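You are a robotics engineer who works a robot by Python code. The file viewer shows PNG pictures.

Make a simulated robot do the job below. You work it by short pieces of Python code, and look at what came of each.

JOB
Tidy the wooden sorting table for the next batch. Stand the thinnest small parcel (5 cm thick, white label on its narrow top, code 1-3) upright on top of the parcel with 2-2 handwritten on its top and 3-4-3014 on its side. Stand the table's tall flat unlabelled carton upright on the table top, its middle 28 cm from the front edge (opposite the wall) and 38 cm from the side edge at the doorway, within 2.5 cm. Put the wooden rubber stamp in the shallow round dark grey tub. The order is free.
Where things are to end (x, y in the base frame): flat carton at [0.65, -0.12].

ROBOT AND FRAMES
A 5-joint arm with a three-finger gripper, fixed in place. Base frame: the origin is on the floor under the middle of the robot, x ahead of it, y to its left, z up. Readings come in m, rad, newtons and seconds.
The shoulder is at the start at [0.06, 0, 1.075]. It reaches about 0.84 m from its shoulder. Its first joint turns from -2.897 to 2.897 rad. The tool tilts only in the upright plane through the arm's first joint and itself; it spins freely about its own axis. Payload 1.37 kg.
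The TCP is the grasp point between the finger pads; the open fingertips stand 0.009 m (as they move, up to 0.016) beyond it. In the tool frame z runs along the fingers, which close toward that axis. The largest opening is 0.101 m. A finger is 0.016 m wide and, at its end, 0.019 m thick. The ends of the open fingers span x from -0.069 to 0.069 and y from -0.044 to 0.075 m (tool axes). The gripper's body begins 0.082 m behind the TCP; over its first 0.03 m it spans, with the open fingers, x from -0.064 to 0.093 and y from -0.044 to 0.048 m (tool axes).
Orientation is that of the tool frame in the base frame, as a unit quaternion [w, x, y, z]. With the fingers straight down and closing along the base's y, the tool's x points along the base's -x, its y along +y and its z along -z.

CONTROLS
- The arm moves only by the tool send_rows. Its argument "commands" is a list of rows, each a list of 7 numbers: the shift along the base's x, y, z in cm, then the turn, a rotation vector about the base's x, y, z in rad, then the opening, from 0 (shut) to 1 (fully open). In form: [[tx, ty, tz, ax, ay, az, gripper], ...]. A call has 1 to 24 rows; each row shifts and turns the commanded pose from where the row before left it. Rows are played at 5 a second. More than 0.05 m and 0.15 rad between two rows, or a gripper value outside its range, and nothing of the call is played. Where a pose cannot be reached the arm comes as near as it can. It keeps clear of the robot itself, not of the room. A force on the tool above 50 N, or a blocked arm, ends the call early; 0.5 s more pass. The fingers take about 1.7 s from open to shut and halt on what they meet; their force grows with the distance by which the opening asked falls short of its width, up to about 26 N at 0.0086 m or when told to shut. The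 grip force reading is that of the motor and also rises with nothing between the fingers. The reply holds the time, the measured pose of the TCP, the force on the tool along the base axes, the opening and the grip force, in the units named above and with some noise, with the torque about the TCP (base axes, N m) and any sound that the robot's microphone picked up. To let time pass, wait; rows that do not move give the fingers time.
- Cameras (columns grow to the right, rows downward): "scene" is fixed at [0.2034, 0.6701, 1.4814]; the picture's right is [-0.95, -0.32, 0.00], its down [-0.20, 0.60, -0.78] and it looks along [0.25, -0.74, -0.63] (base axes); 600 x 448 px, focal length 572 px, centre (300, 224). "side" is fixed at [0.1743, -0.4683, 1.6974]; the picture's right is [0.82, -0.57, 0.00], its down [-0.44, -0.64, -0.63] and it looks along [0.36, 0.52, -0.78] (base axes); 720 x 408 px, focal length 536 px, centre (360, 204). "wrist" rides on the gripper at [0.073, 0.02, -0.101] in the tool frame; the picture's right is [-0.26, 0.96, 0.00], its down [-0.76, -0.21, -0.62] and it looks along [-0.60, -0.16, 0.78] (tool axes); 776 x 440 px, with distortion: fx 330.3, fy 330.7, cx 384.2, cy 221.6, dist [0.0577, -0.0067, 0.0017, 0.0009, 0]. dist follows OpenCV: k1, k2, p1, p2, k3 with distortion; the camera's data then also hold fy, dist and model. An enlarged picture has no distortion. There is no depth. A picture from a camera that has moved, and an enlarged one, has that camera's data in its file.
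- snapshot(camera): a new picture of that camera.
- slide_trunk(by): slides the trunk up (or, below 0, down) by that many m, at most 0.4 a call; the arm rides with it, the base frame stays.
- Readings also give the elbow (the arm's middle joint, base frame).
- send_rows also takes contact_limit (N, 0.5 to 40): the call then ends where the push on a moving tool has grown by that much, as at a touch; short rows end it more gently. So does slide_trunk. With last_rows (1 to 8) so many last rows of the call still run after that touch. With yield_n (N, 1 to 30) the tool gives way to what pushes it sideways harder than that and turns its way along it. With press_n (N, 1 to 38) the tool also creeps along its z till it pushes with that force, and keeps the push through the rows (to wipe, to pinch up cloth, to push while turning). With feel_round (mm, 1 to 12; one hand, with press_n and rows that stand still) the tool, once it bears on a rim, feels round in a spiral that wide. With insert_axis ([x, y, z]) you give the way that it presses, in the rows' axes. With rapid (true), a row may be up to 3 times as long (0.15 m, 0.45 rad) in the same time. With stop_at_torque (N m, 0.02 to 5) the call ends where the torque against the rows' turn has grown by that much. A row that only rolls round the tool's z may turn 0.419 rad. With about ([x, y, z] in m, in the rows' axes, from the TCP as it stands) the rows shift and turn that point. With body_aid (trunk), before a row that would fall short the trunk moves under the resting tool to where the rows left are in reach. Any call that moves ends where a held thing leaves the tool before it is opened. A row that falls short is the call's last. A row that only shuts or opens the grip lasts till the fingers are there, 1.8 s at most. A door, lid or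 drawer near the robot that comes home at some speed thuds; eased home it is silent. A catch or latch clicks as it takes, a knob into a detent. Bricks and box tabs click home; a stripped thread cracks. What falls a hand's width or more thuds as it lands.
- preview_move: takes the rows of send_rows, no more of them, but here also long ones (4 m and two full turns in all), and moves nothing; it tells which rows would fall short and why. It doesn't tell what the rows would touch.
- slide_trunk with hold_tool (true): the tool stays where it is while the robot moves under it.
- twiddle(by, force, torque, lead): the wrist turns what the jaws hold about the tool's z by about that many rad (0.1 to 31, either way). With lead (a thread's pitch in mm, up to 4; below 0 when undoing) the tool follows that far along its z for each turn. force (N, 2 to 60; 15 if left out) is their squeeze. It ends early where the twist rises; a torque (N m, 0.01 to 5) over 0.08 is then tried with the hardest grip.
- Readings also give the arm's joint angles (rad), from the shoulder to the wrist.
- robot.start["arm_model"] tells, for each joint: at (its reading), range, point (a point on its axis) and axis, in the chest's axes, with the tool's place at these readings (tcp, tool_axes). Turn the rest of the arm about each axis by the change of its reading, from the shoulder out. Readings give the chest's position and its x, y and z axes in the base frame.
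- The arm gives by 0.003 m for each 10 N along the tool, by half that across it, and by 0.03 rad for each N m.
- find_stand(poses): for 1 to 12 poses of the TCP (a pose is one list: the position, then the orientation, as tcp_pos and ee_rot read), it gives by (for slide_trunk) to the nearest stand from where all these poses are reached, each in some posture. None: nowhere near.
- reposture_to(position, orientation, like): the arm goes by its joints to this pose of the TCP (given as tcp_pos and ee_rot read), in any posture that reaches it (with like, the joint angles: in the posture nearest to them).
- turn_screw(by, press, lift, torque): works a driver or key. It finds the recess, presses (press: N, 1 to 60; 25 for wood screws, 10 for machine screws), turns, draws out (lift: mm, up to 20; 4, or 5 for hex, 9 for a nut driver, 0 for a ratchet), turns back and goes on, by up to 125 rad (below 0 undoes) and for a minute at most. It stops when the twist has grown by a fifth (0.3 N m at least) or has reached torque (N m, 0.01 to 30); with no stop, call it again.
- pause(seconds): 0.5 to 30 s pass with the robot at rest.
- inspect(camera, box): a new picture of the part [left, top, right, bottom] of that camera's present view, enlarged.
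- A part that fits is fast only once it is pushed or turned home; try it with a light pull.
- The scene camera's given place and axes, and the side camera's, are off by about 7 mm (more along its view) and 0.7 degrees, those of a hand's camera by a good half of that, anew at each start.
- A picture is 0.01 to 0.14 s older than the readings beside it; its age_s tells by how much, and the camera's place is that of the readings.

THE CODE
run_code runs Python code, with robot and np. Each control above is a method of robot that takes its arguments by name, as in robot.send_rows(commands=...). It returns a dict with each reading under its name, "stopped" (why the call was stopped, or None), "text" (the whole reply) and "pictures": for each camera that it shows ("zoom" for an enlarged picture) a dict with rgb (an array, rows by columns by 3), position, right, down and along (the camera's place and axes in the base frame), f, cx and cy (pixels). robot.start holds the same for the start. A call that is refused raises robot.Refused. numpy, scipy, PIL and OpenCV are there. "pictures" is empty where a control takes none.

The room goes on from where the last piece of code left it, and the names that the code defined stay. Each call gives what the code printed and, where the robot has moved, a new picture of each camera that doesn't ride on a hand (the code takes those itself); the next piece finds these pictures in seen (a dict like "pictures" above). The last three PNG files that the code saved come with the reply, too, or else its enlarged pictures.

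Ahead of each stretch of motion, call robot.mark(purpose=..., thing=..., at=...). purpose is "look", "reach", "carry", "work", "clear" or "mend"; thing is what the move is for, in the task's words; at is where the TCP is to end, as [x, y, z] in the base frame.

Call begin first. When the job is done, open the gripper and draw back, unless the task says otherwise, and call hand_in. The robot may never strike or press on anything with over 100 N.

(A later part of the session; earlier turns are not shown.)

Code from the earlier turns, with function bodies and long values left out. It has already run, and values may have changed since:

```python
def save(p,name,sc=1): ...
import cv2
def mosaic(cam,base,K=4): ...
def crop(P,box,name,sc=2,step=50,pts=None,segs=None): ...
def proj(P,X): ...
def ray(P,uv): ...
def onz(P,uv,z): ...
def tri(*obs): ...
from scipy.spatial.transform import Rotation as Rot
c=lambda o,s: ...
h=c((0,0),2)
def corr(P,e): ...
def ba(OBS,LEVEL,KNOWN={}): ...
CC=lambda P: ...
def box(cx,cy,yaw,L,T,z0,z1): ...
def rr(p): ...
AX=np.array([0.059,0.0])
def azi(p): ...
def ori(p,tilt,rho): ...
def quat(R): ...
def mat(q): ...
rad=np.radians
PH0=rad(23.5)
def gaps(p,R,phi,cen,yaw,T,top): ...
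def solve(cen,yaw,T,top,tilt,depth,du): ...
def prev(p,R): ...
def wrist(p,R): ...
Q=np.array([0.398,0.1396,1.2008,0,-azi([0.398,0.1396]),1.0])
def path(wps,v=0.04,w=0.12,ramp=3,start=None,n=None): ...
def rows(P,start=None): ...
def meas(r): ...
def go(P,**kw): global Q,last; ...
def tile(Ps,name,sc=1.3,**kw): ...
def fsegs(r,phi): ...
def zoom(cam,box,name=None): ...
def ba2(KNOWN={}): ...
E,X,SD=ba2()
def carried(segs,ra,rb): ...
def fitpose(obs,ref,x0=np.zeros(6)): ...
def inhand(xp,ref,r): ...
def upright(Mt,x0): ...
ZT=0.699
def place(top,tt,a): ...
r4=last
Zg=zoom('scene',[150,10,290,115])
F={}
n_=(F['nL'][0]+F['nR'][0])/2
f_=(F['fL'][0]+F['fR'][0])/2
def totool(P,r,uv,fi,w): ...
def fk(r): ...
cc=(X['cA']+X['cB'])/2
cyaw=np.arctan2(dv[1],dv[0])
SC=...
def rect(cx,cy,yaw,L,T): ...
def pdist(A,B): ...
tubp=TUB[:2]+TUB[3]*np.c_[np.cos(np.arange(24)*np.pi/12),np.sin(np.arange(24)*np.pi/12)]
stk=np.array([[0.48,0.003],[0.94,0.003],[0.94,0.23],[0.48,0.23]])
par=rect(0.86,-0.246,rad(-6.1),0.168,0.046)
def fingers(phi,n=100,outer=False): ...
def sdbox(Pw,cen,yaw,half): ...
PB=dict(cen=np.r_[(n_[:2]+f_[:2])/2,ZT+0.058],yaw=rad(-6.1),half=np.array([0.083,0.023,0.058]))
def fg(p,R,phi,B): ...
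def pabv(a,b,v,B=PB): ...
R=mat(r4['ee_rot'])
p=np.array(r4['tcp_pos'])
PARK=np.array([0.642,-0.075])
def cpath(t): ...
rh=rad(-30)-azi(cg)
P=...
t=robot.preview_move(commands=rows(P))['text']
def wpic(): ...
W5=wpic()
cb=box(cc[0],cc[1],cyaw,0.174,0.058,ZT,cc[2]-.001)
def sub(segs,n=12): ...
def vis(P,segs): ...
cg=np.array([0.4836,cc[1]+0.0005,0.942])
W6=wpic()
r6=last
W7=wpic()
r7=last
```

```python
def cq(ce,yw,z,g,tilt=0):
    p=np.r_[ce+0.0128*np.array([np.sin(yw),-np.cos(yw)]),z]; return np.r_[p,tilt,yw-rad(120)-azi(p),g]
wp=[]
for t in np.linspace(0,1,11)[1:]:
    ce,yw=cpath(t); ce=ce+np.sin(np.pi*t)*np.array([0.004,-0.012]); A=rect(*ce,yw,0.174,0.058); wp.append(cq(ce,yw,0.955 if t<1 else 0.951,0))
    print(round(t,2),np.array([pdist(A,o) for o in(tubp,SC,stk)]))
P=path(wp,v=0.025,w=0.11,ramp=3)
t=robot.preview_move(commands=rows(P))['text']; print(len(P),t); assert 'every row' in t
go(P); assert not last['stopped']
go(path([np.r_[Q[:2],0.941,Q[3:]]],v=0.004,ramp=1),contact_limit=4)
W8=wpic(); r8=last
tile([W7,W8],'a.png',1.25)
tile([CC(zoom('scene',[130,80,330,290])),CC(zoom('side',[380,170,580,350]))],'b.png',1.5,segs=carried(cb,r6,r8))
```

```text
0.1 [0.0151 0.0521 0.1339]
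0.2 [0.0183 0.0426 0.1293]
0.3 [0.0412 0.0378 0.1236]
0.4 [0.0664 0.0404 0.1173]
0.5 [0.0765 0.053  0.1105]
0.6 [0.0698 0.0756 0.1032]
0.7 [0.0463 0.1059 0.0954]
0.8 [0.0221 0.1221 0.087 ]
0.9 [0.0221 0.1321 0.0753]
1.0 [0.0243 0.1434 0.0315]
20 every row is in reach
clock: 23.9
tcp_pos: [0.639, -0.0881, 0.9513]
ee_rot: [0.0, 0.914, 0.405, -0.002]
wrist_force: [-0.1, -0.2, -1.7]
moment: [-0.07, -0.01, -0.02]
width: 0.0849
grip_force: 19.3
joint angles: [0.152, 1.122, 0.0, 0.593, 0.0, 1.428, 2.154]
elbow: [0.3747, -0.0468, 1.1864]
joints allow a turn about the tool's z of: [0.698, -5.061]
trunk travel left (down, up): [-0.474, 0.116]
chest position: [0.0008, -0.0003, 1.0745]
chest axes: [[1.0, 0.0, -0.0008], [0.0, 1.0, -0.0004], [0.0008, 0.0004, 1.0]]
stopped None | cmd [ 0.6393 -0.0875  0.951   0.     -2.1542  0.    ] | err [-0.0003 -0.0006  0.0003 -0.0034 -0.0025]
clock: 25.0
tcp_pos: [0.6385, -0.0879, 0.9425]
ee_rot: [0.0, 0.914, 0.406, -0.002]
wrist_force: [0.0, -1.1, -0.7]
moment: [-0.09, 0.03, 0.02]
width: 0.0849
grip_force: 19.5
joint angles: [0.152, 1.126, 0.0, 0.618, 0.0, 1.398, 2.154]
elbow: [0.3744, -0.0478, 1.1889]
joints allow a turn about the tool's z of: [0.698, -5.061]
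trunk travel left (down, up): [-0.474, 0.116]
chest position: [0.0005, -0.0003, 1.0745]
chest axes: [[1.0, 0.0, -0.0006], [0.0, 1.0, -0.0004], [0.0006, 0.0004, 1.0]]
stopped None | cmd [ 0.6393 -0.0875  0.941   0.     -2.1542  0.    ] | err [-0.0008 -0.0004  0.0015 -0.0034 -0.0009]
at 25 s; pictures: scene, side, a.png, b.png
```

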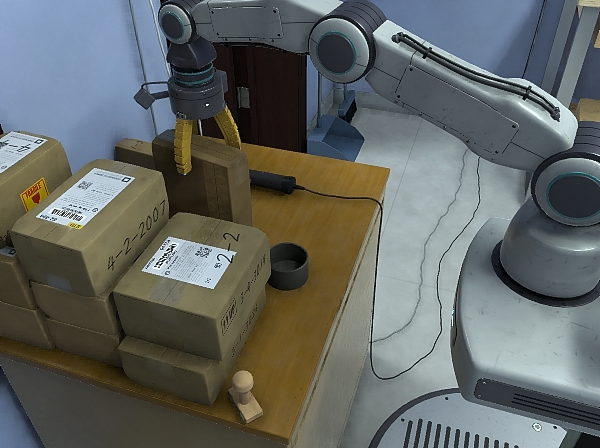

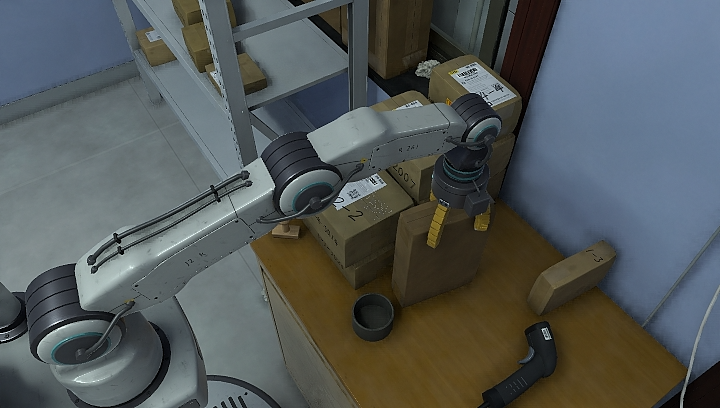

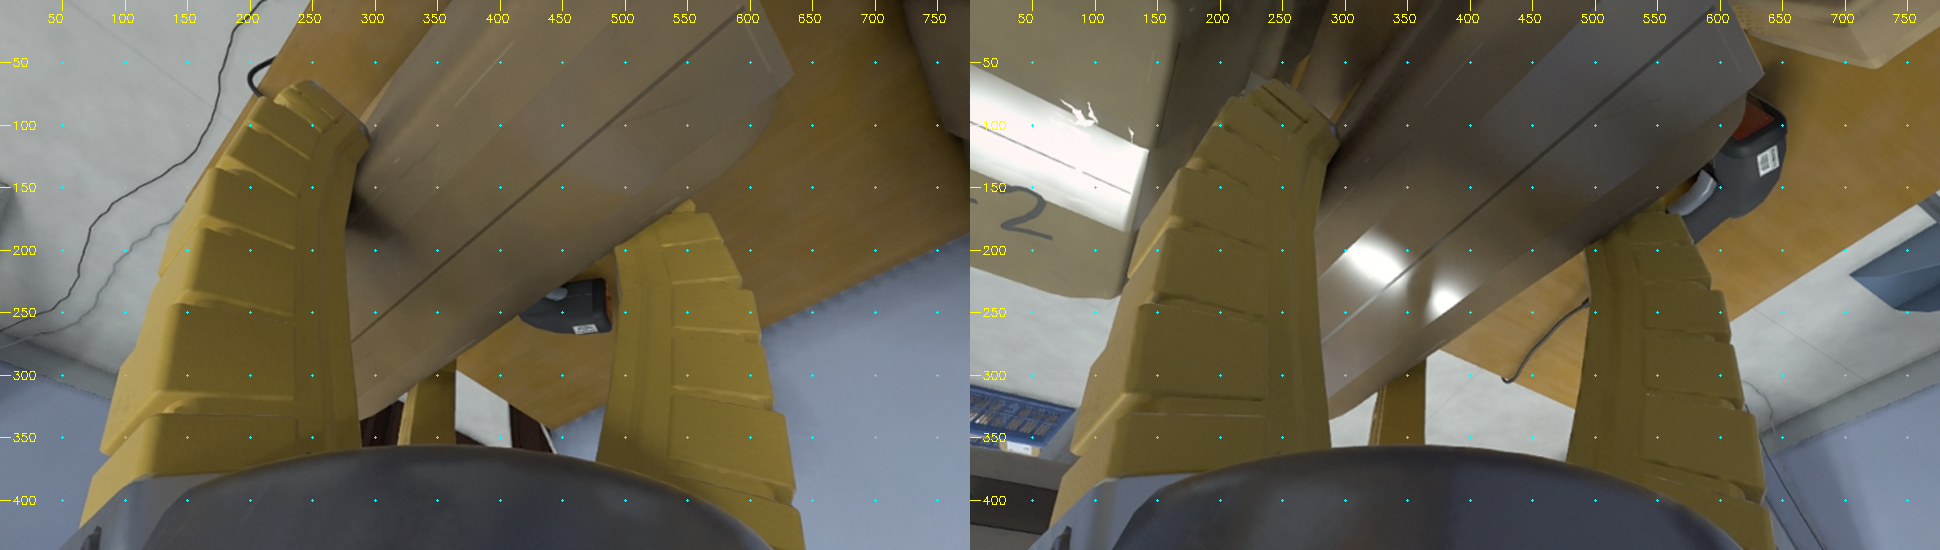

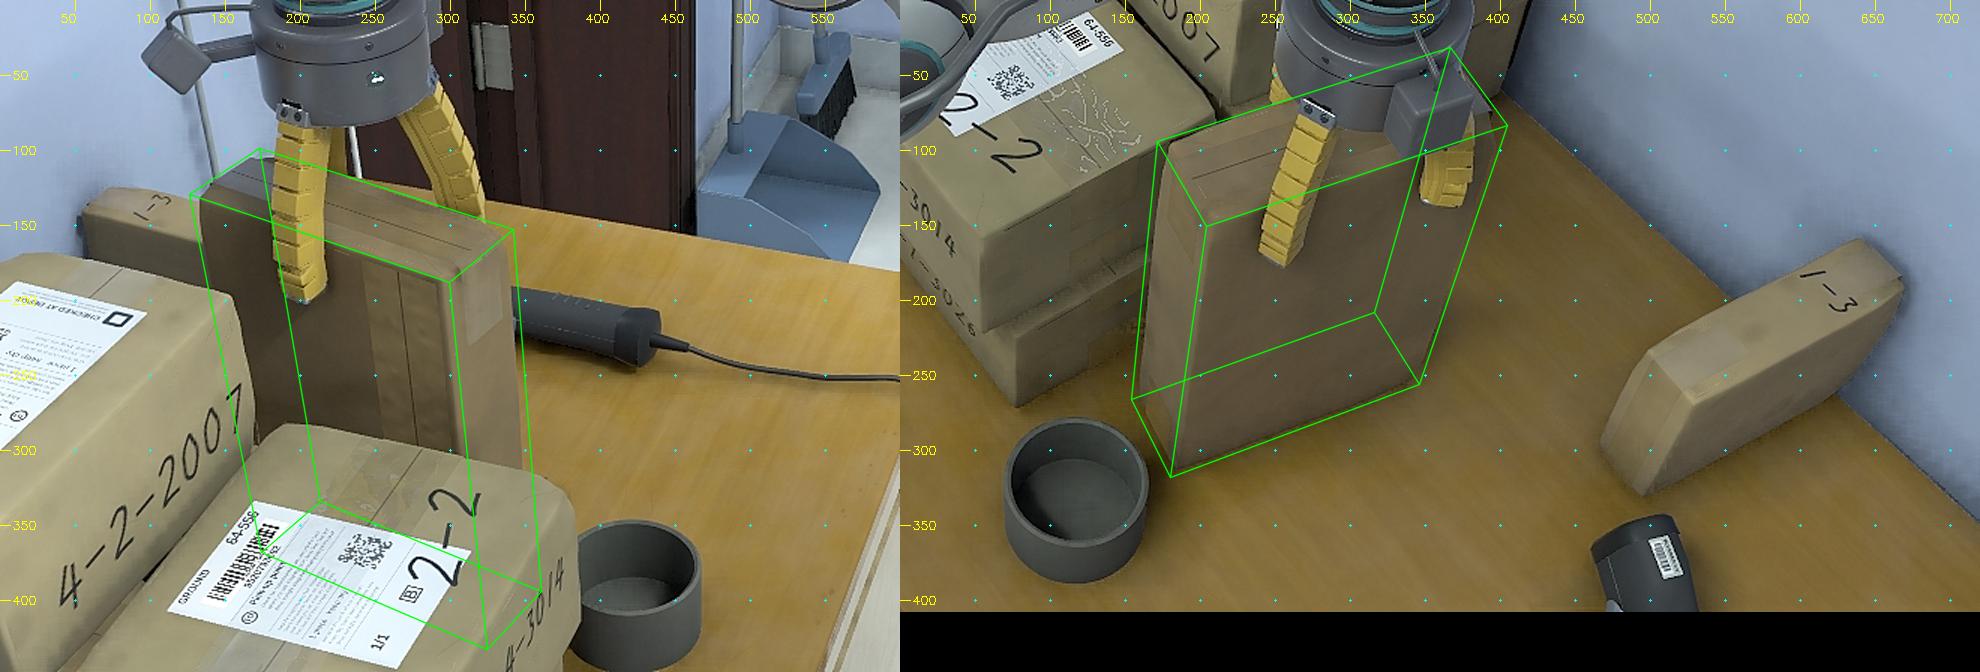

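```python
def ik(q,zs):
    r=np.hypot(q[0]-AX[0],q[1])-0.2349*np.sin(q[3]); z=q[2]+0.2349*np.cos(q[3])-zs; d=np.hypot(r,z); a,b=0.3395,0.2656
    if d>=a+b: return np.array([np.nan]*3+[d]),None
    up=np.arctan2(z,r)+np.arccos((a*a+d*d-b*b)/(2*a*d)); j2=0.204+rad(72.4)-up; j4=0.235+np.pi-np.arccos((a*a+b*b-d*d)/(2*a*b))
    return np.array([j2,j4,np.pi-q[3]-j2-j4,d]),(np.array([a*np.cos(up),zs+a*np.sin(up)]),np.array([r,z+zs]))
th=np.arange(24)*np.pi/12
BODY=np.vstack([np.c_[r_*np.cos(th),r_*np.sin(th),np.full(24,z)] for r_,z in[(0.045,-0.082),(0.046,-0.1),(0.045,-0.12),(0.045,-0.137),(0.04,-0.17),(0.04,-0.2),(0.04,-0.235),(0.03,-0.265)]])
G3=np.array(np.meshgrid(*[[-1,0,1]]*3)).reshape(3,-1).T
CAMP=(G3*[0.018,0.013,0.018]+[0.077,0,-0.103])@Rot.from_euler('z',rad(15.3)).as_matrix().T
BLK=(G3*[0.011,0.014,0.019]+[0.055,0,-0.112])@Rot.from_euler('z',rad(147)).as_matrix().T
def bx3(x0,x1,y0,y1,z0,z1): return dict(cen=np.array([x0+x1,y0+y1,z0+z1])/2,yaw=0,half=np.array([x1-x0,y1-y0,z1-z0])/2)
def prism(poly,top):
    pp_=(poly*1000).astype(np.float32)
    def f(Pw):
        d=np.array([-cv2.pointPolygonTest(pp_,(float(a[0]*1000),float(a[1]*1000)),True) for a in Pw])/1000; z=Pw[:,2]-top
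        return np.hypot(np.maximum(d,0),np.maximum(z,0))+np.minimum(np.maximum(d,z),0)
    return f
B_=lambda B:(lambda Pw:sdbox(Pw,**B))
OBST=dict(table=lambda Pw:sdbox(Pw,**bx3(0.37,0.94,-0.5,0.247,0,ZT)),scan=prism(SC,0.762),tub=prism(tubp,0.748),
 cart=B_(dict(cen=np.r_[PARK,0.83],yaw=rad(-12),half=np.array([0.087,0.029,0.131]))),
 p22=B_(bx3(0.479,0.651,0.012,0.213,0.785,0.888)),low=B_(bx3(0.50,0.65,0.003,0.234,ZT,0.79)),p42=B_(bx3(0.655,0.8,0.01,0.23,ZT,0.968)),p44=B_(bx3(0.8,0.94,0.01,0.23,ZT,1.01)),par=B_(PB))
def parts(q,zs):
    R=ori(q[:3],q[3],q[4]); o={}
    Fs,t=fingers(PH0-rad(45)*(1-q[5]),12,True)
    for k,Pt in dict(f0=Fs[0],f1=Fs[1],f2=Fs[2],body=BODY,cam=CAMP,blk=BLK).items(): o[k]=q[:3]+Pt@R.T
    j,ew=ik(q,zs)
    if ew is not None:
        A=[]; e,w=ew; n=np.array([-(w-e)[1],(w-e)[0]])/0.2656
        for t in np.linspace(0,1,9):
            for sl in(-1,1):
                for sn in(-1,1): c0=e+(w-e)*t+sn*n*(0.047-0.015*t); A.append([c0[0],sl*(0.04-0.008*t),c0[1]])
        o['arm']=np.array(A)@Rot.from_euler('z',azi(q)).as_matrix().T+[AX[0],0,0]
    return o
def check(P,zs,skip=(),held=None,gw=None,lim=0.025):
    best={}; J=[]
    for i,q in enumerate(P):
        q=np.array(q); J.append(ik(q,zs)[0])
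        if gw is not None: q[5]=gw
        pr=parts(q,zs)
        if held is not None: pr['held']=q[:3]+held@ori(q[:3],q[3],q[4]).T
        for k,Pw in pr.items():
            for o,f in OBST.items():
                if o in skip: continue
                d=f(Pw).min()
                if d<best.get((k,o),(lim,))[0]: best[(k,o)]=(round(float(d),4),i)
    J=np.array(J); print('  n',len(P),'joints',J.min(0),J.max(0)); print('  near',best)
print(ik(Q,1.0745)[0])
for tl,a,b in[(66,0.026,0.055),(70,0.025,0.056),(75,0.025,0.057),(80,0.025,0.057)]:
    best=max(((fg(pabv(a,b,v),ori(pabv(a,b,v),rad(tl),rad(-170)),PH0,PB)[:,0].min(),v) for v in np.arange(0,0.016,0.0005)))
    p=pabv(a,b,best[1]); print(tl,a,b,best,p); print(fg(p,ori(p,rad(tl),rad(-170)),PH0,PB))
    check([np.r_[pabv(a-d,b-d*0.5,best[1]+d*0.1),rad(tl),rad(-170),1] for d in np.linspace(0.06,0,7)],0.9)
```

```text
[1.1398 0.5926 1.4092 0.5956]
66 0.026 0.055 (np.float64(0.0022065030298354447), np.float64(0.01)) [ 0.8043 -0.2301  0.76  ]
[[0.0022 0.0408 0.0272 0.0495 0.0249]
 [0.0085 0.0604 0.0587 0.0184 0.0183]
 [0.0024 0.02   0.0163 0.108  0.0089]]
  n 7 joints [ 0.9907  0.9524 -0.4091  0.5056] [ 1.2331  1.4081 -0.1959  0.5672]
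  near {('f1', 'par'): (0.0085, 6), ('f2', 'table'): (-0.0074, 6), ('f0', 'scan'): (0.0149, 6), ('f0', 'par'): (0.0032, 6), ('f2', 'par'): (0.0025, 6), ('blk', 'scan'): (0.0247, 6)}
70 0.025 0.056 (np.float64(0.0026355831583579395), np.float64(0.011)) [ 0.8034 -0.229   0.759 ]
[[0.0026 0.0377 0.0258 0.0497 0.0239]
 [0.0103 0.0565 0.0551 0.0177 0.0198]
 [0.0027 0.     0.0189 0.1099 0.0092]]
  n 7 joints [ 1.0073  1.0058 -0.535   0.499 ] [ 1.24    1.4475 -0.3259  0.5614]
  near {('f2', 'table'): (-0.0103, 6), ('f0', 'scan'): (0.0118, 6), ('f1', 'par'): (0.0106, 6), ('f0', 'par'): (0.0039, 6), ('f2', 'par'): (0.0027, 6), ('body', 'scan'): (0.0232, 6)}
75 0.025 0.057 (np.float64(0.0025604609764128556), np.float64(0.012)) [ 0.8035 -0.228   0.758 ]
[[0.0026 0.0355 0.0253 0.0497 0.0227]
 [0.0122 0.053  0.0517 0.0168 0.0215]
 [0.0028 0.     0.0235 0.1115 0.0093]]
  n 7 joints [ 1.0385  1.0382 -0.6806  0.4944] [ 1.264   1.4747 -0.4696  0.5577]
  near {('f2', 'table'): (-0.0132, 6), ('f0', 'scan'): (0.0083, 6), ('f1', 'par'): (0.0123, 6), ('f0', 'par'): (0.0027, 6), ('f2', 'par'): (0.0028, 6), ('body', 'scan'): (0.022, 6)}
80 0.025 0.057 (np.float64(0.0023998570456832016), np.float64(0.013000000000000001)) [ 0.8036 -0.227   0.758 ]
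[[0.0024 0.0333 0.0247 0.0487 0.0216]
 [0.0141 0.0496 0.0482 0.0152 0.0232]
 [0.0028 0.     0.0282 0.1118 0.0094]]
  n 7 joints [ 1.0749  1.0492 -0.8165  0.4923] [ 1.2961  1.4869 -0.5999  0.5564]
  near {('f2', 'table'): (-0.0146, 6), ('f0', 'scan'): (0.0058, 6), ('f2', 'par'): (0.0028, 6), ('f0', 'par'): (0.0027, 6), ('f1', 'par'): (0.0143, 6), ('blk', 'table'): (0.0182, 6), ('body', 'scan'): (0.0206, 6)}
at 25 s; pictures: none, as the robot has not moved
```

```python
def pol(r,az,z): return np.array([AX[0]+r*np.cos(rad(az)),r*np.sin(rad(az)),z])
TF,RF=rad(60),rad(-170.5)
q0=np.r_[Q[:5],1]
up=np.r_[pol(0.575,np.degrees(azi(Q)),0.988),rad(2),Q[4],1]
hi=np.r_[pol(0.70,-18.6,0.99),TF,RF,1]
PA=path([up,np.r_[pol(0.60,-14,1.02),rad(18),rad(-135),1],hi],v=0.03,w=0.12,ramp=2,start=q0)
check(PA,1.0745); check(PA[3:],1.0745); print(robot.preview_move(commands=rows(PA))['text'])
for dz in np.linspace(0,0.175,5): check([hi-[0,0,dz,0,0,0]],1.0745-dz)
lo=hi-[0,0,0.175,0,0,0]
gF=np.r_[pabv(0.028,0.041,0.008),TF,RF,1]; preF=np.r_[pabv(-0.02,0.018,0.008),TF,RF,1]
PBp=path([preF,gF],v=0.012,ramp=2,start=lo); check(PBp,0.8995); print(lo,preF,gF)
for q in PBp: print(fg(q[:3],ori(q[:3],q[3],q[4]),PH0,PB)[:,0])
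```

```text
n 16 joints [ 0.7294  0.6219 -0.2375  0.4973] [1.1109 1.458  1.4075 0.594 ]
  near {('f0', 'cart'): (0.0027, 0), ('f1', 'cart'): (0.0067, 0), ('f1', 'p42'): (0.0224, 1), ('f2', 'cart'): (0.0028, 0)}
  n 13 joints [ 0.7294  0.8779 -0.2375  0.4973] [0.8925 1.458  1.2319 0.5746]
  near {}
every row is in reach
  n 1 joints [ 0.8762  1.4556 -0.2375  0.4977] [ 0.8762  1.4556 -0.2375  0.4977]
  near {}
  n 1 joints [ 0.8762  1.4556 -0.2375  0.4977] [ 0.8762  1.4556 -0.2375  0.4977]
  near {}
  n 1 joints [ 0.8762  1.4556 -0.2375  0.4977] [ 0.8762  1.4556 -0.2375  0.4977]
  near {}
  n 1 joints [ 0.8762  1.4556 -0.2375  0.4977] [ 0.8762  1.4556 -0.2375  0.4977]
  near {}
  n 1 joints [ 0.8762  1.4556 -0.2375  0.4977] [ 0.8762  1.4556 -0.2375  0.4977]
  near {}
  n 10 joints [ 0.8882  0.8292 -0.23    0.5009] [1.2218 1.4362 0.0434 0.579 ]
  near {('f1', 'par'): (0.0077, 9), ('f0', 'par'): (0.003, 9), ('f2', 'par'): (0.0018, 9), ('f2', 'table'): (0.0102, 9)}
[ 0.7224 -0.2233  0.815   1.0472 -2.9758  1.    ] [ 0.7584 -0.2272  0.797   1.0472 -2.9758  1.    ] [ 0.8061 -0.2323  0.774   1.0472 -2.9758  1.    ]
[0.0562 0.0385 0.0661]
[0.0498 0.0334 0.0594]
[0.041  0.0282 0.0494]
[0.0336 0.0238 0.0396]
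[0.0272 0.0192 0.0302]
[0.0207 0.0149 0.0211]
[0.0143 0.0113 0.0107]
[0.008  0.0092 0.0021]
[0.0038 0.0082 0.0019]
[0.0017 0.0077 0.0018]
at 25 s; pictures: scene, side
```

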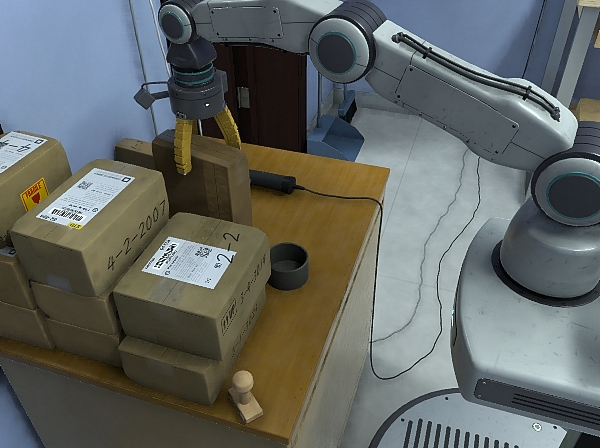

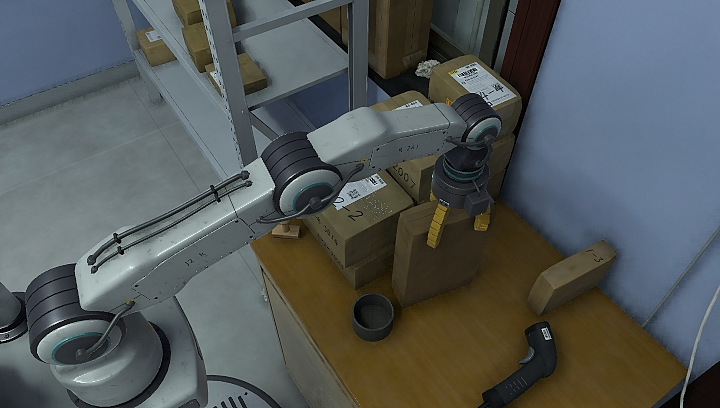

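```python
fl=lambda p:[float(v) for v in p[:3]]
robot.mark(purpose='clear',thing='tall flat unlabelled carton',at=fl(up))
go([q0]); assert last['width']>0.097
go(PA[:4])
robot.mark(purpose='mend',thing='thinnest small parcel (1-3)',at=fl(gF))
go(PA[4:])
W9=wpic(); r9=last
def bsegs(B): return box(B['cen'][0],B['cen'][1],B['yaw'],2*B['half'][0],2*B['half'][1],B['cen'][2]-B['half'][2],B['cen'][2]+B['half'][2])
crop(CC(W9),[0,0,776,440],'a.png',2,segs=vis(W9,bsegs(PB)))
tile([CC(zoom('scene',[130,80,330,290])),CC(zoom('side',[380,170,580,350]))],'b.png',1.5,segs=carried(cb,r6,r8))
```

```text
clock: 26.1
tcp_pos: [0.638, -0.0877, 0.942]
ee_rot: [0.0, 0.914, 0.406, -0.002]
wrist_force: [-0.7, -0.2, 1.1]
mean force: [0.47, -0.27, 0.27]
moment: [0.03, 0.0, 0.0]
width: 0.0986
grip_force: 0.1
joint angles: [0.152, 1.124, 0.0, 0.625, 0.0, 1.395, 2.154]
elbow: [0.3744, -0.0478, 1.1889]
joints allow a turn about the tool's z of: [0.698, -5.061]
trunk travel left (down, up): [-0.474, 0.116]
chest position: [0.0005, -0.0003, 1.0745]
chest axes: [[1.0, 0.0, -0.0006], [0.0, 1.0, -0.0004], [0.0006, 0.0004, 1.0]]
stopped None | cmd [ 0.6393 -0.0875  0.941   0.     -2.1542  1.    ] | err [-0.0013 -0.0002  0.001  -0.0034 -0.0011]
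clock: 27.5
tcp_pos: [0.6298, -0.1058, 1.0077]
ee_rot: [0.037, 0.931, 0.359, 0.059]
wrist_force: [0.1, -0.4, 0.0]
moment: [0.0, 0.05, 0.0]
width: 0.0986
grip_force: 0.0
joint angles: [0.187, 0.881, 0.0, 0.901, 0.0, 1.22, 2.22]
elbow: [0.3363, -0.0531, 1.2615]
joints allow a turn about the tool's z of: [0.698, -5.236]
trunk travel left (down, up): [-0.474, 0.116]
chest position: [0.0004, -0.0003, 1.0745]
chest axes: [[1.0, 0.0, -0.0004], [0.0, 1.0, -0.0004], [0.0004, 0.0004, 1.0]]
stopped None | cmd [ 0.6315 -0.1072  1.0085  0.1393 -2.2188  1.    ] | err [-0.0017  0.0014 -0.0008  0.0001 -0.0033]
clock: 30.4
tcp_pos: [0.7197, -0.2239, 0.99]
ee_rot: [0.122, 0.864, -0.071, 0.484]
wrist_force: [0.3, -0.2, -0.4]
moment: [0.0, -0.01, -0.01]
width: 0.0986
grip_force: 0.1
joint angles: [0.326, 0.869, 0.0, 1.47, 0.0, -0.241, 2.978]
elbow: [0.3246, -0.0889, 1.2652]
joints allow a turn about the tool's z of: [0.0, -5.934]
trunk travel left (down, up): [-0.474, 0.116]
chest position: [0.0003, -0.0006, 1.0745]
chest axes: [[1.0, 0.0, -0.0004], [0.0, 1.0, -0.0002], [0.0004, 0.0002, 1.0]]
stopped None | cmd [ 0.7224 -0.2233  0.99    1.0472 -2.9758  1.    ] | err [-0.0027 -0.0006  0.     -0.0024 -0.002 ]
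at 30 s; pictures: scene, side, a.png, b.png
```

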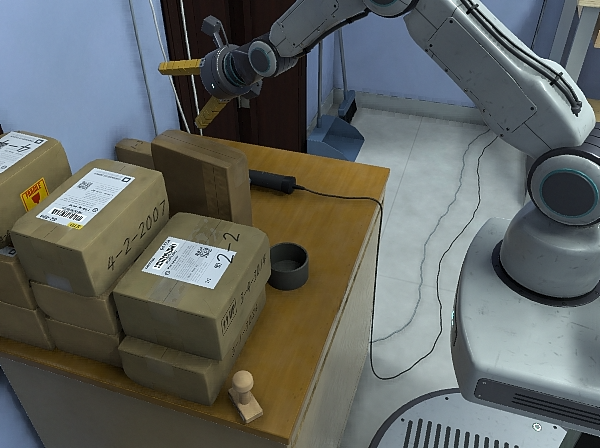

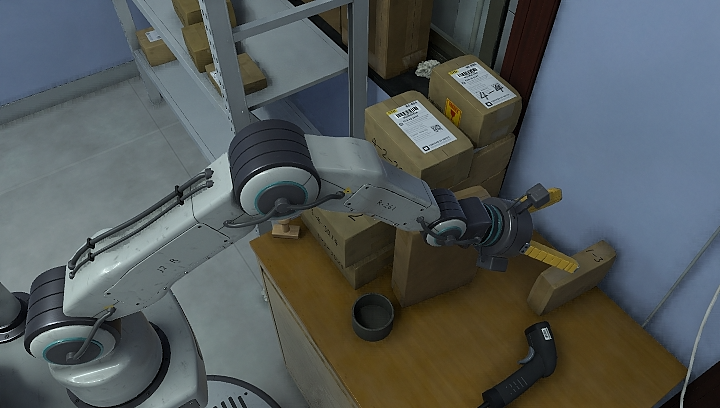

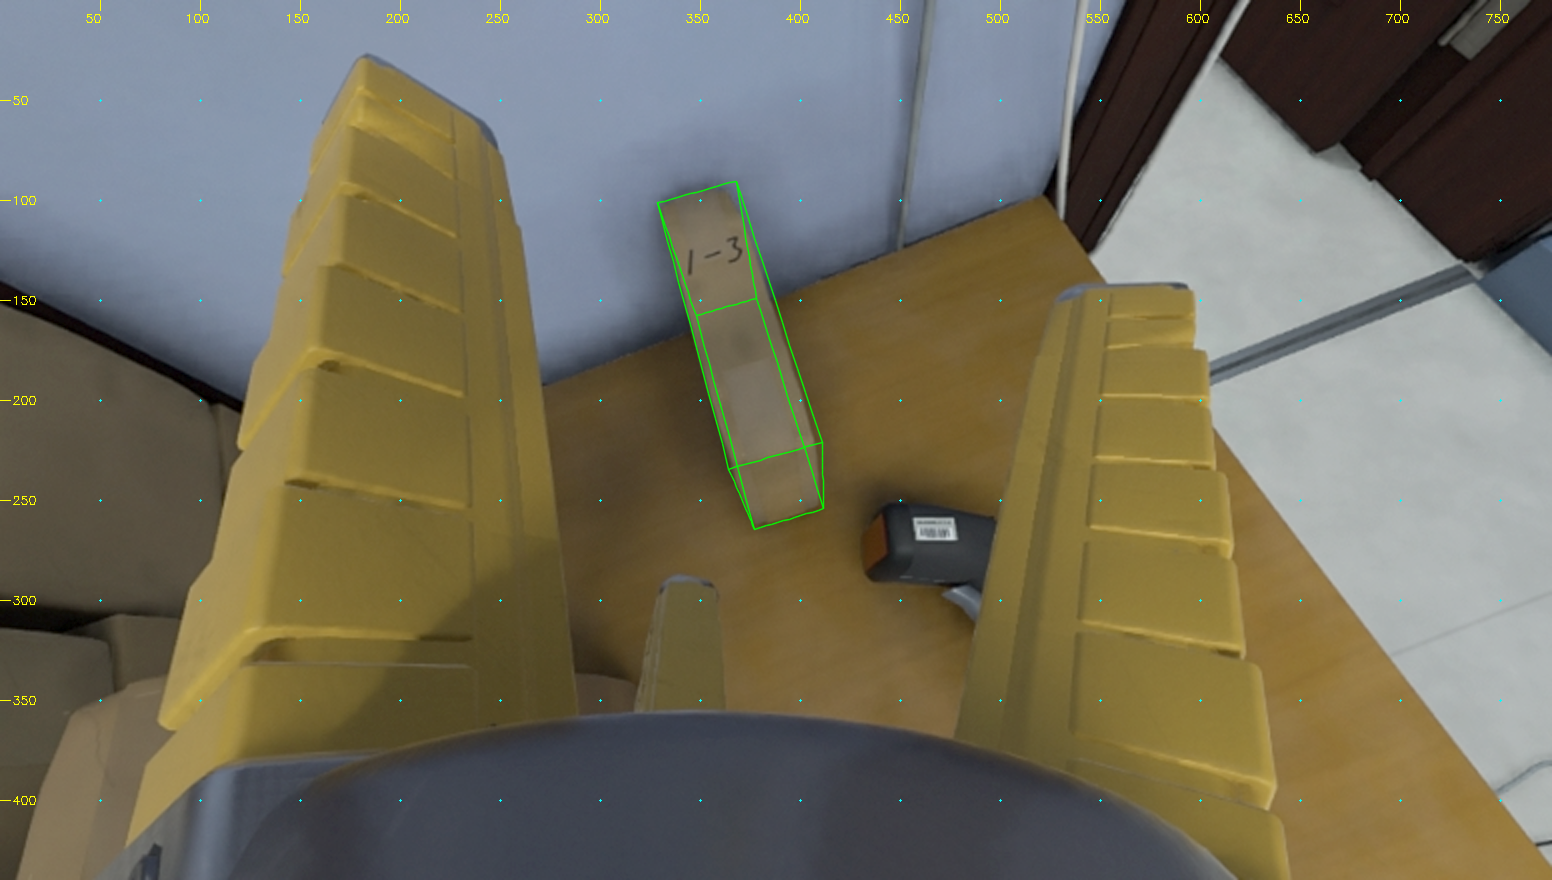

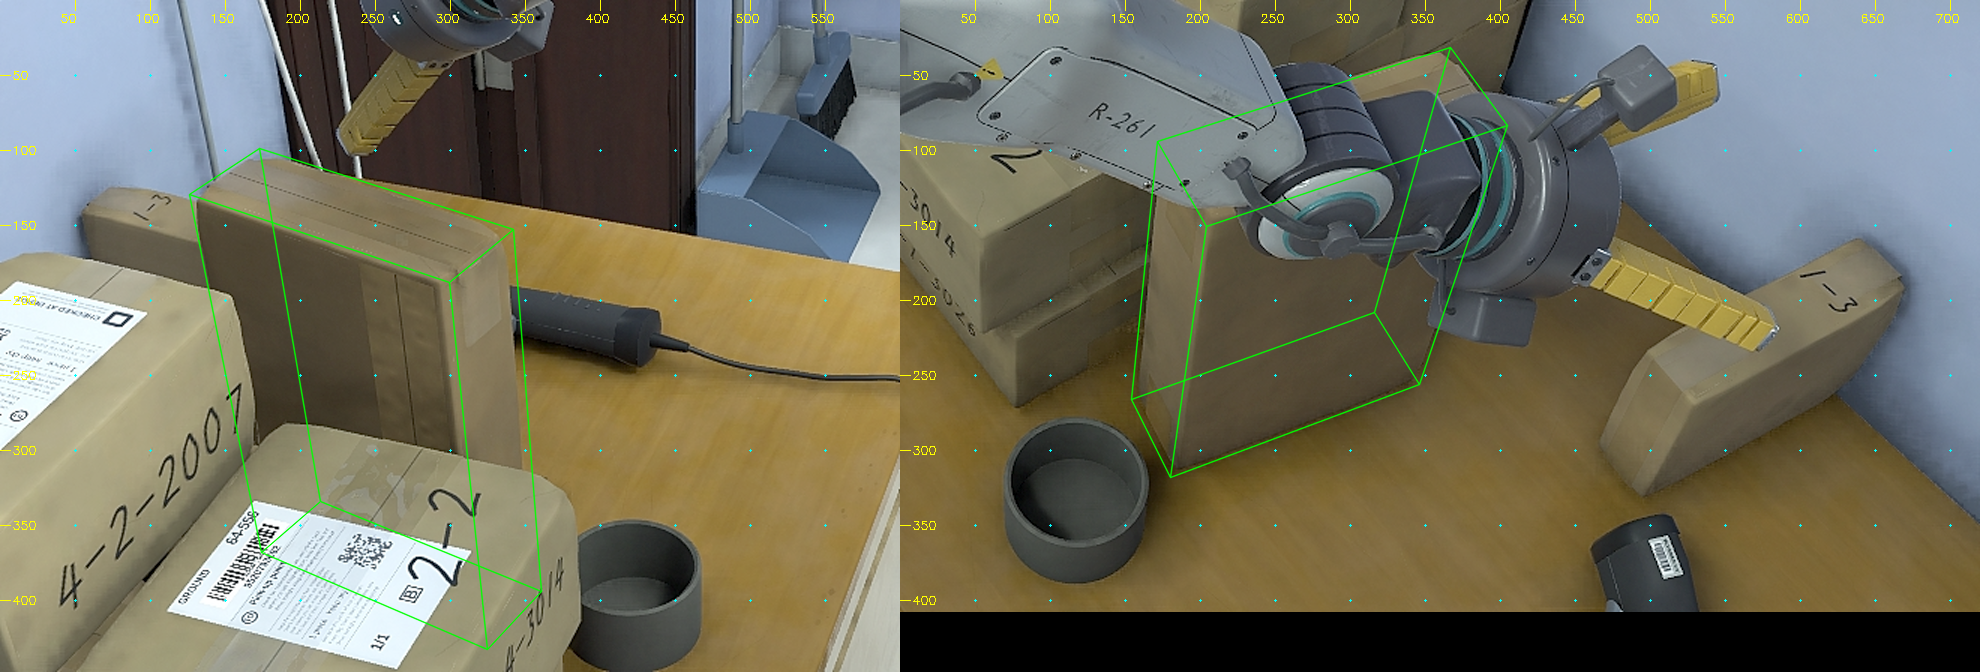

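```python
last=robot.slide_trunk(by=-0.175); print(last['text']); assert not last['stopped']
Q[2]-=0.175; ZS=last['chest position'][2]; print(meas(last)-Q[:5])
P=path([preF],v=0.015,ramp=1)
t=robot.preview_move(commands=rows(np.vstack([P,path([gF],start=preF)])))['text']; print(t); assert 'every row' in t
go(P)
W10=wpic(); r10=last
crop(CC(W10),[0,0,776,440],'a.png',2,segs=vis(W10,bsegs(PB)),pts=[F[k][0] for k in F])
tile([CC(zoom('side',[420,200,640,380]))],'b.png',2)
```

```text
clock: 33.1
tcp_pos: [0.7225, -0.2238, 0.8147]
ee_rot: [0.121, 0.864, -0.07, 0.484]
wrist_force: [0.0, 0.0, 0.5]
moment: [0.05, 0.02, 0.02]
width: 0.0986
grip_force: 0.3
joint angles: [0.326, 0.871, 0.0, 1.464, 0.0, -0.239, 2.978]
elbow: [0.3258, -0.0907, 1.0891]
trunk travel left (down, up): [-0.299, 0.291]
chest position: [-0.0006, 0.0011, 0.9007]
chest axes: [[1.0, 0.0, -0.0004], [0.0, 1.0, -0.0002], [0.0004, 0.0002, 1.0]]
[ 0.0001 -0.0005 -0.0003 -0.0027 -0.0019]
every row is in reach
clock: 34.3
tcp_pos: [0.7584, -0.2262, 0.7975]
ee_rot: [0.118, 0.865, -0.065, 0.483]
wrist_force: [0.4, 0.2, 0.2]
moment: [-0.01, -0.02, 0.02]
width: 0.0986
grip_force: 0.1
joint angles: [0.314, 1.0, 0.0, 1.248, 0.0, -0.15, 2.979]
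elbow: [0.3471, -0.094, 1.0513]
joints allow a turn about the tool's z of: [0.0, -5.934]
trunk travel left (down, up): [-0.299, 0.291]
chest position: [-0.0005, 0.0011, 0.9007]
chest axes: [[1.0, 0.0, -0.0004], [0.0, 1.0, -0.0002], [0.0004, 0.0002, 1.0]]
stopped None | cmd [ 0.7584 -0.2272  0.797   1.0472 -2.9758  1.    ] | err [ 0.      0.001   0.0005 -0.0063 -0.0021]
at 34 s; pictures: scene, side, a.png, b.png
```

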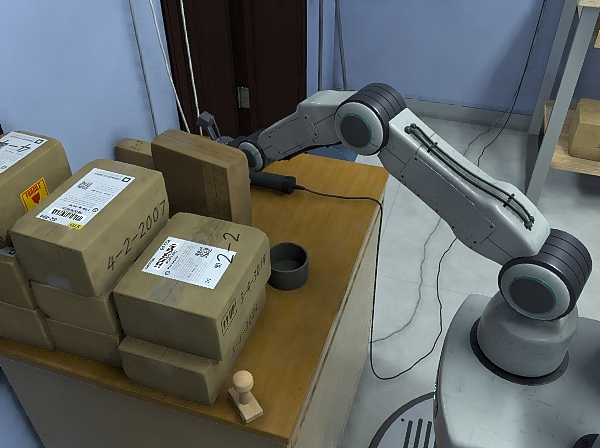

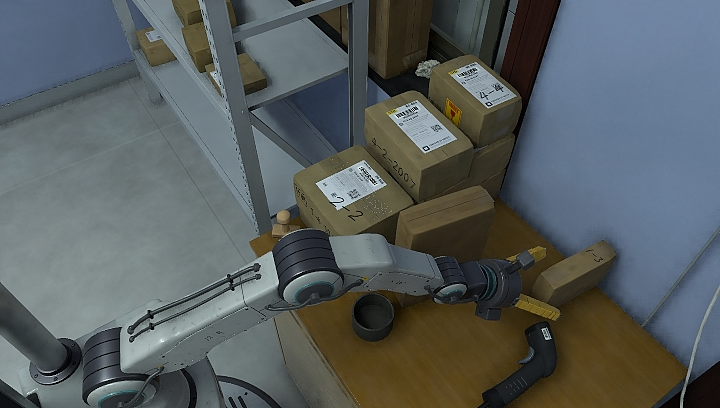

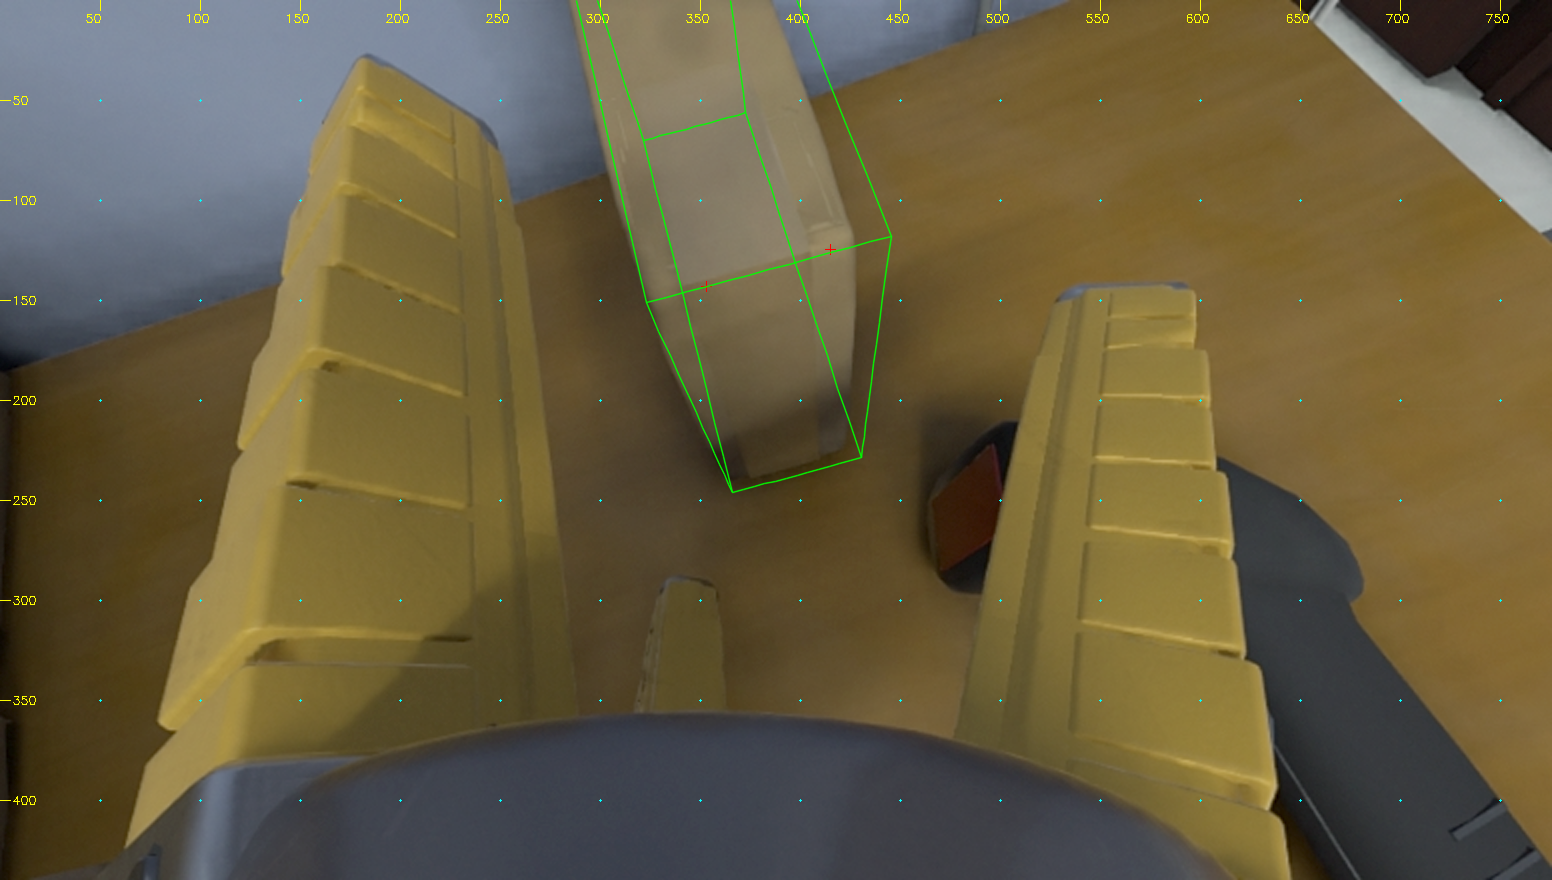

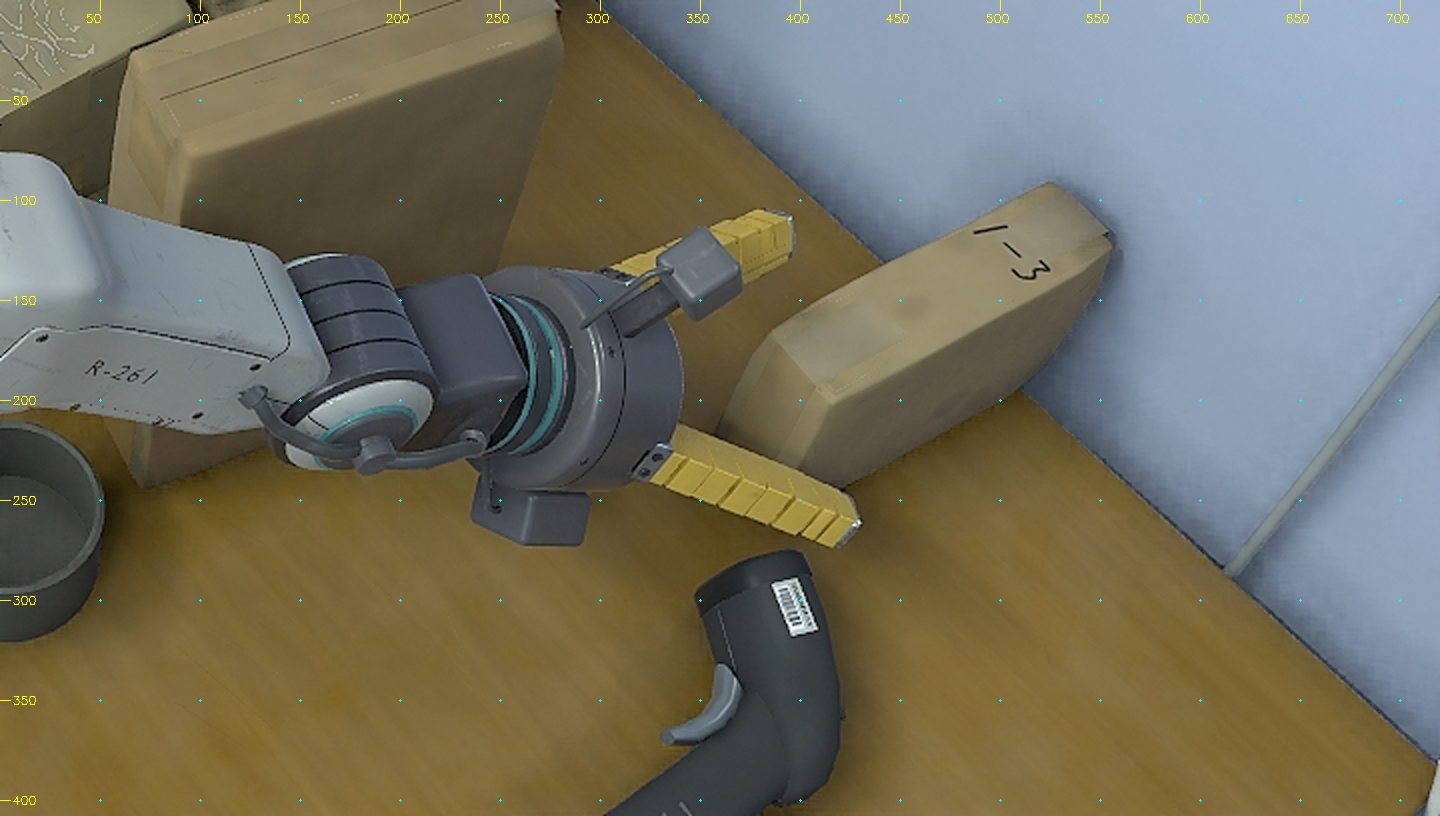

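```python
print([onz(CC(W10),h(*uv),0.815) for uv in[(683,290),(810,257)]],[onz(CC(W10),h(*uv),ZT) for uv in[(748,478),(820,458)]])
PB['cen'][1]+=0.003
gF=np.r_[pabv(0.031,0.042,0.008),TF,RF,1]
go(path([gF],v=0.01,ramp=2),contact_limit=4)
if not last['stopped']: go([np.r_[Q[:5],0.0]]*2)
W11=wpic(); r11=last
crop(CC(W11),[0,0,776,440],'a.png',2)
tile([CC(zoom('side',[460,210,660,380]))],'b.png',2,segs=bsegs(PB))
```

```text
[array([ 0.7796, -0.2215,  0.815 ]), array([ 0.7767, -0.2452,  0.815 ])] [array([ 0.7827, -0.2213,  0.699 ]), array([ 0.7799, -0.247 ,  0.699 ])]
clock: 37.0
tcp_pos: [0.8095, -0.2295, 0.7723]
ee_rot: [0.114, 0.866, -0.058, 0.484]
wrist_force: [0.1, 0.0, 0.7]
moment: [-0.02, 0.02, -0.01]
width: 0.0986
grip_force: 0.1
joint angles: [0.298, 1.227, 0.0, 0.82, 0.0, 0.051, 2.978]
elbow: [0.3723, -0.0988, 0.9821]
joints allow a turn about the tool's z of: [0.0, -5.934]
trunk travel left (down, up): [-0.299, 0.291]
chest position: [-0.0003, 0.0011, 0.9007]
chest axes: [[1.0, 0.0, -0.0007], [0.0, 1.0, -0.0002], [0.0007, 0.0002, 1.0]]
stopped None | cmd [ 0.8091 -0.2296  0.773   1.0472 -2.9758  1.    ] | err [ 0.0004  0.0001 -0.0007 -0.0067 -0.0021]
clock: 39.1
tcp_pos: [0.8097, -0.2291, 0.7726]
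ee_rot: [0.115, 0.865, -0.057, 0.485]
wrist_force: [-3.3, 0.7, 0.5]
mean force: [-0.73, 0.53, 0.01]
moment: [0.05, -0.08, 0.07]
width: 0.0619
grip_force: 25.1
joint angles: [0.297, 1.229, 0.0, 0.819, 0.0, 0.051, 2.976]
elbow: [0.3723, -0.0988, 0.9821]
joints allow a turn about the tool's z of: [0.0, -5.934]
trunk travel left (down, up): [-0.299, 0.291]
chest position: [-0.0005, 0.0011, 0.9007]
chest axes: [[1.0, 0.0, -0.0004], [0.0, 1.0, -0.0002], [0.0004, 0.0002, 1.0]]
stopped None | cmd [ 0.8091 -0.2296  0.773   1.0472 -2.9758  0.    ] | err [ 0.0006  0.0005 -0.0004 -0.0035 -0.    ]
at 39 s; pictures: scene, side, a.png, b.png
```

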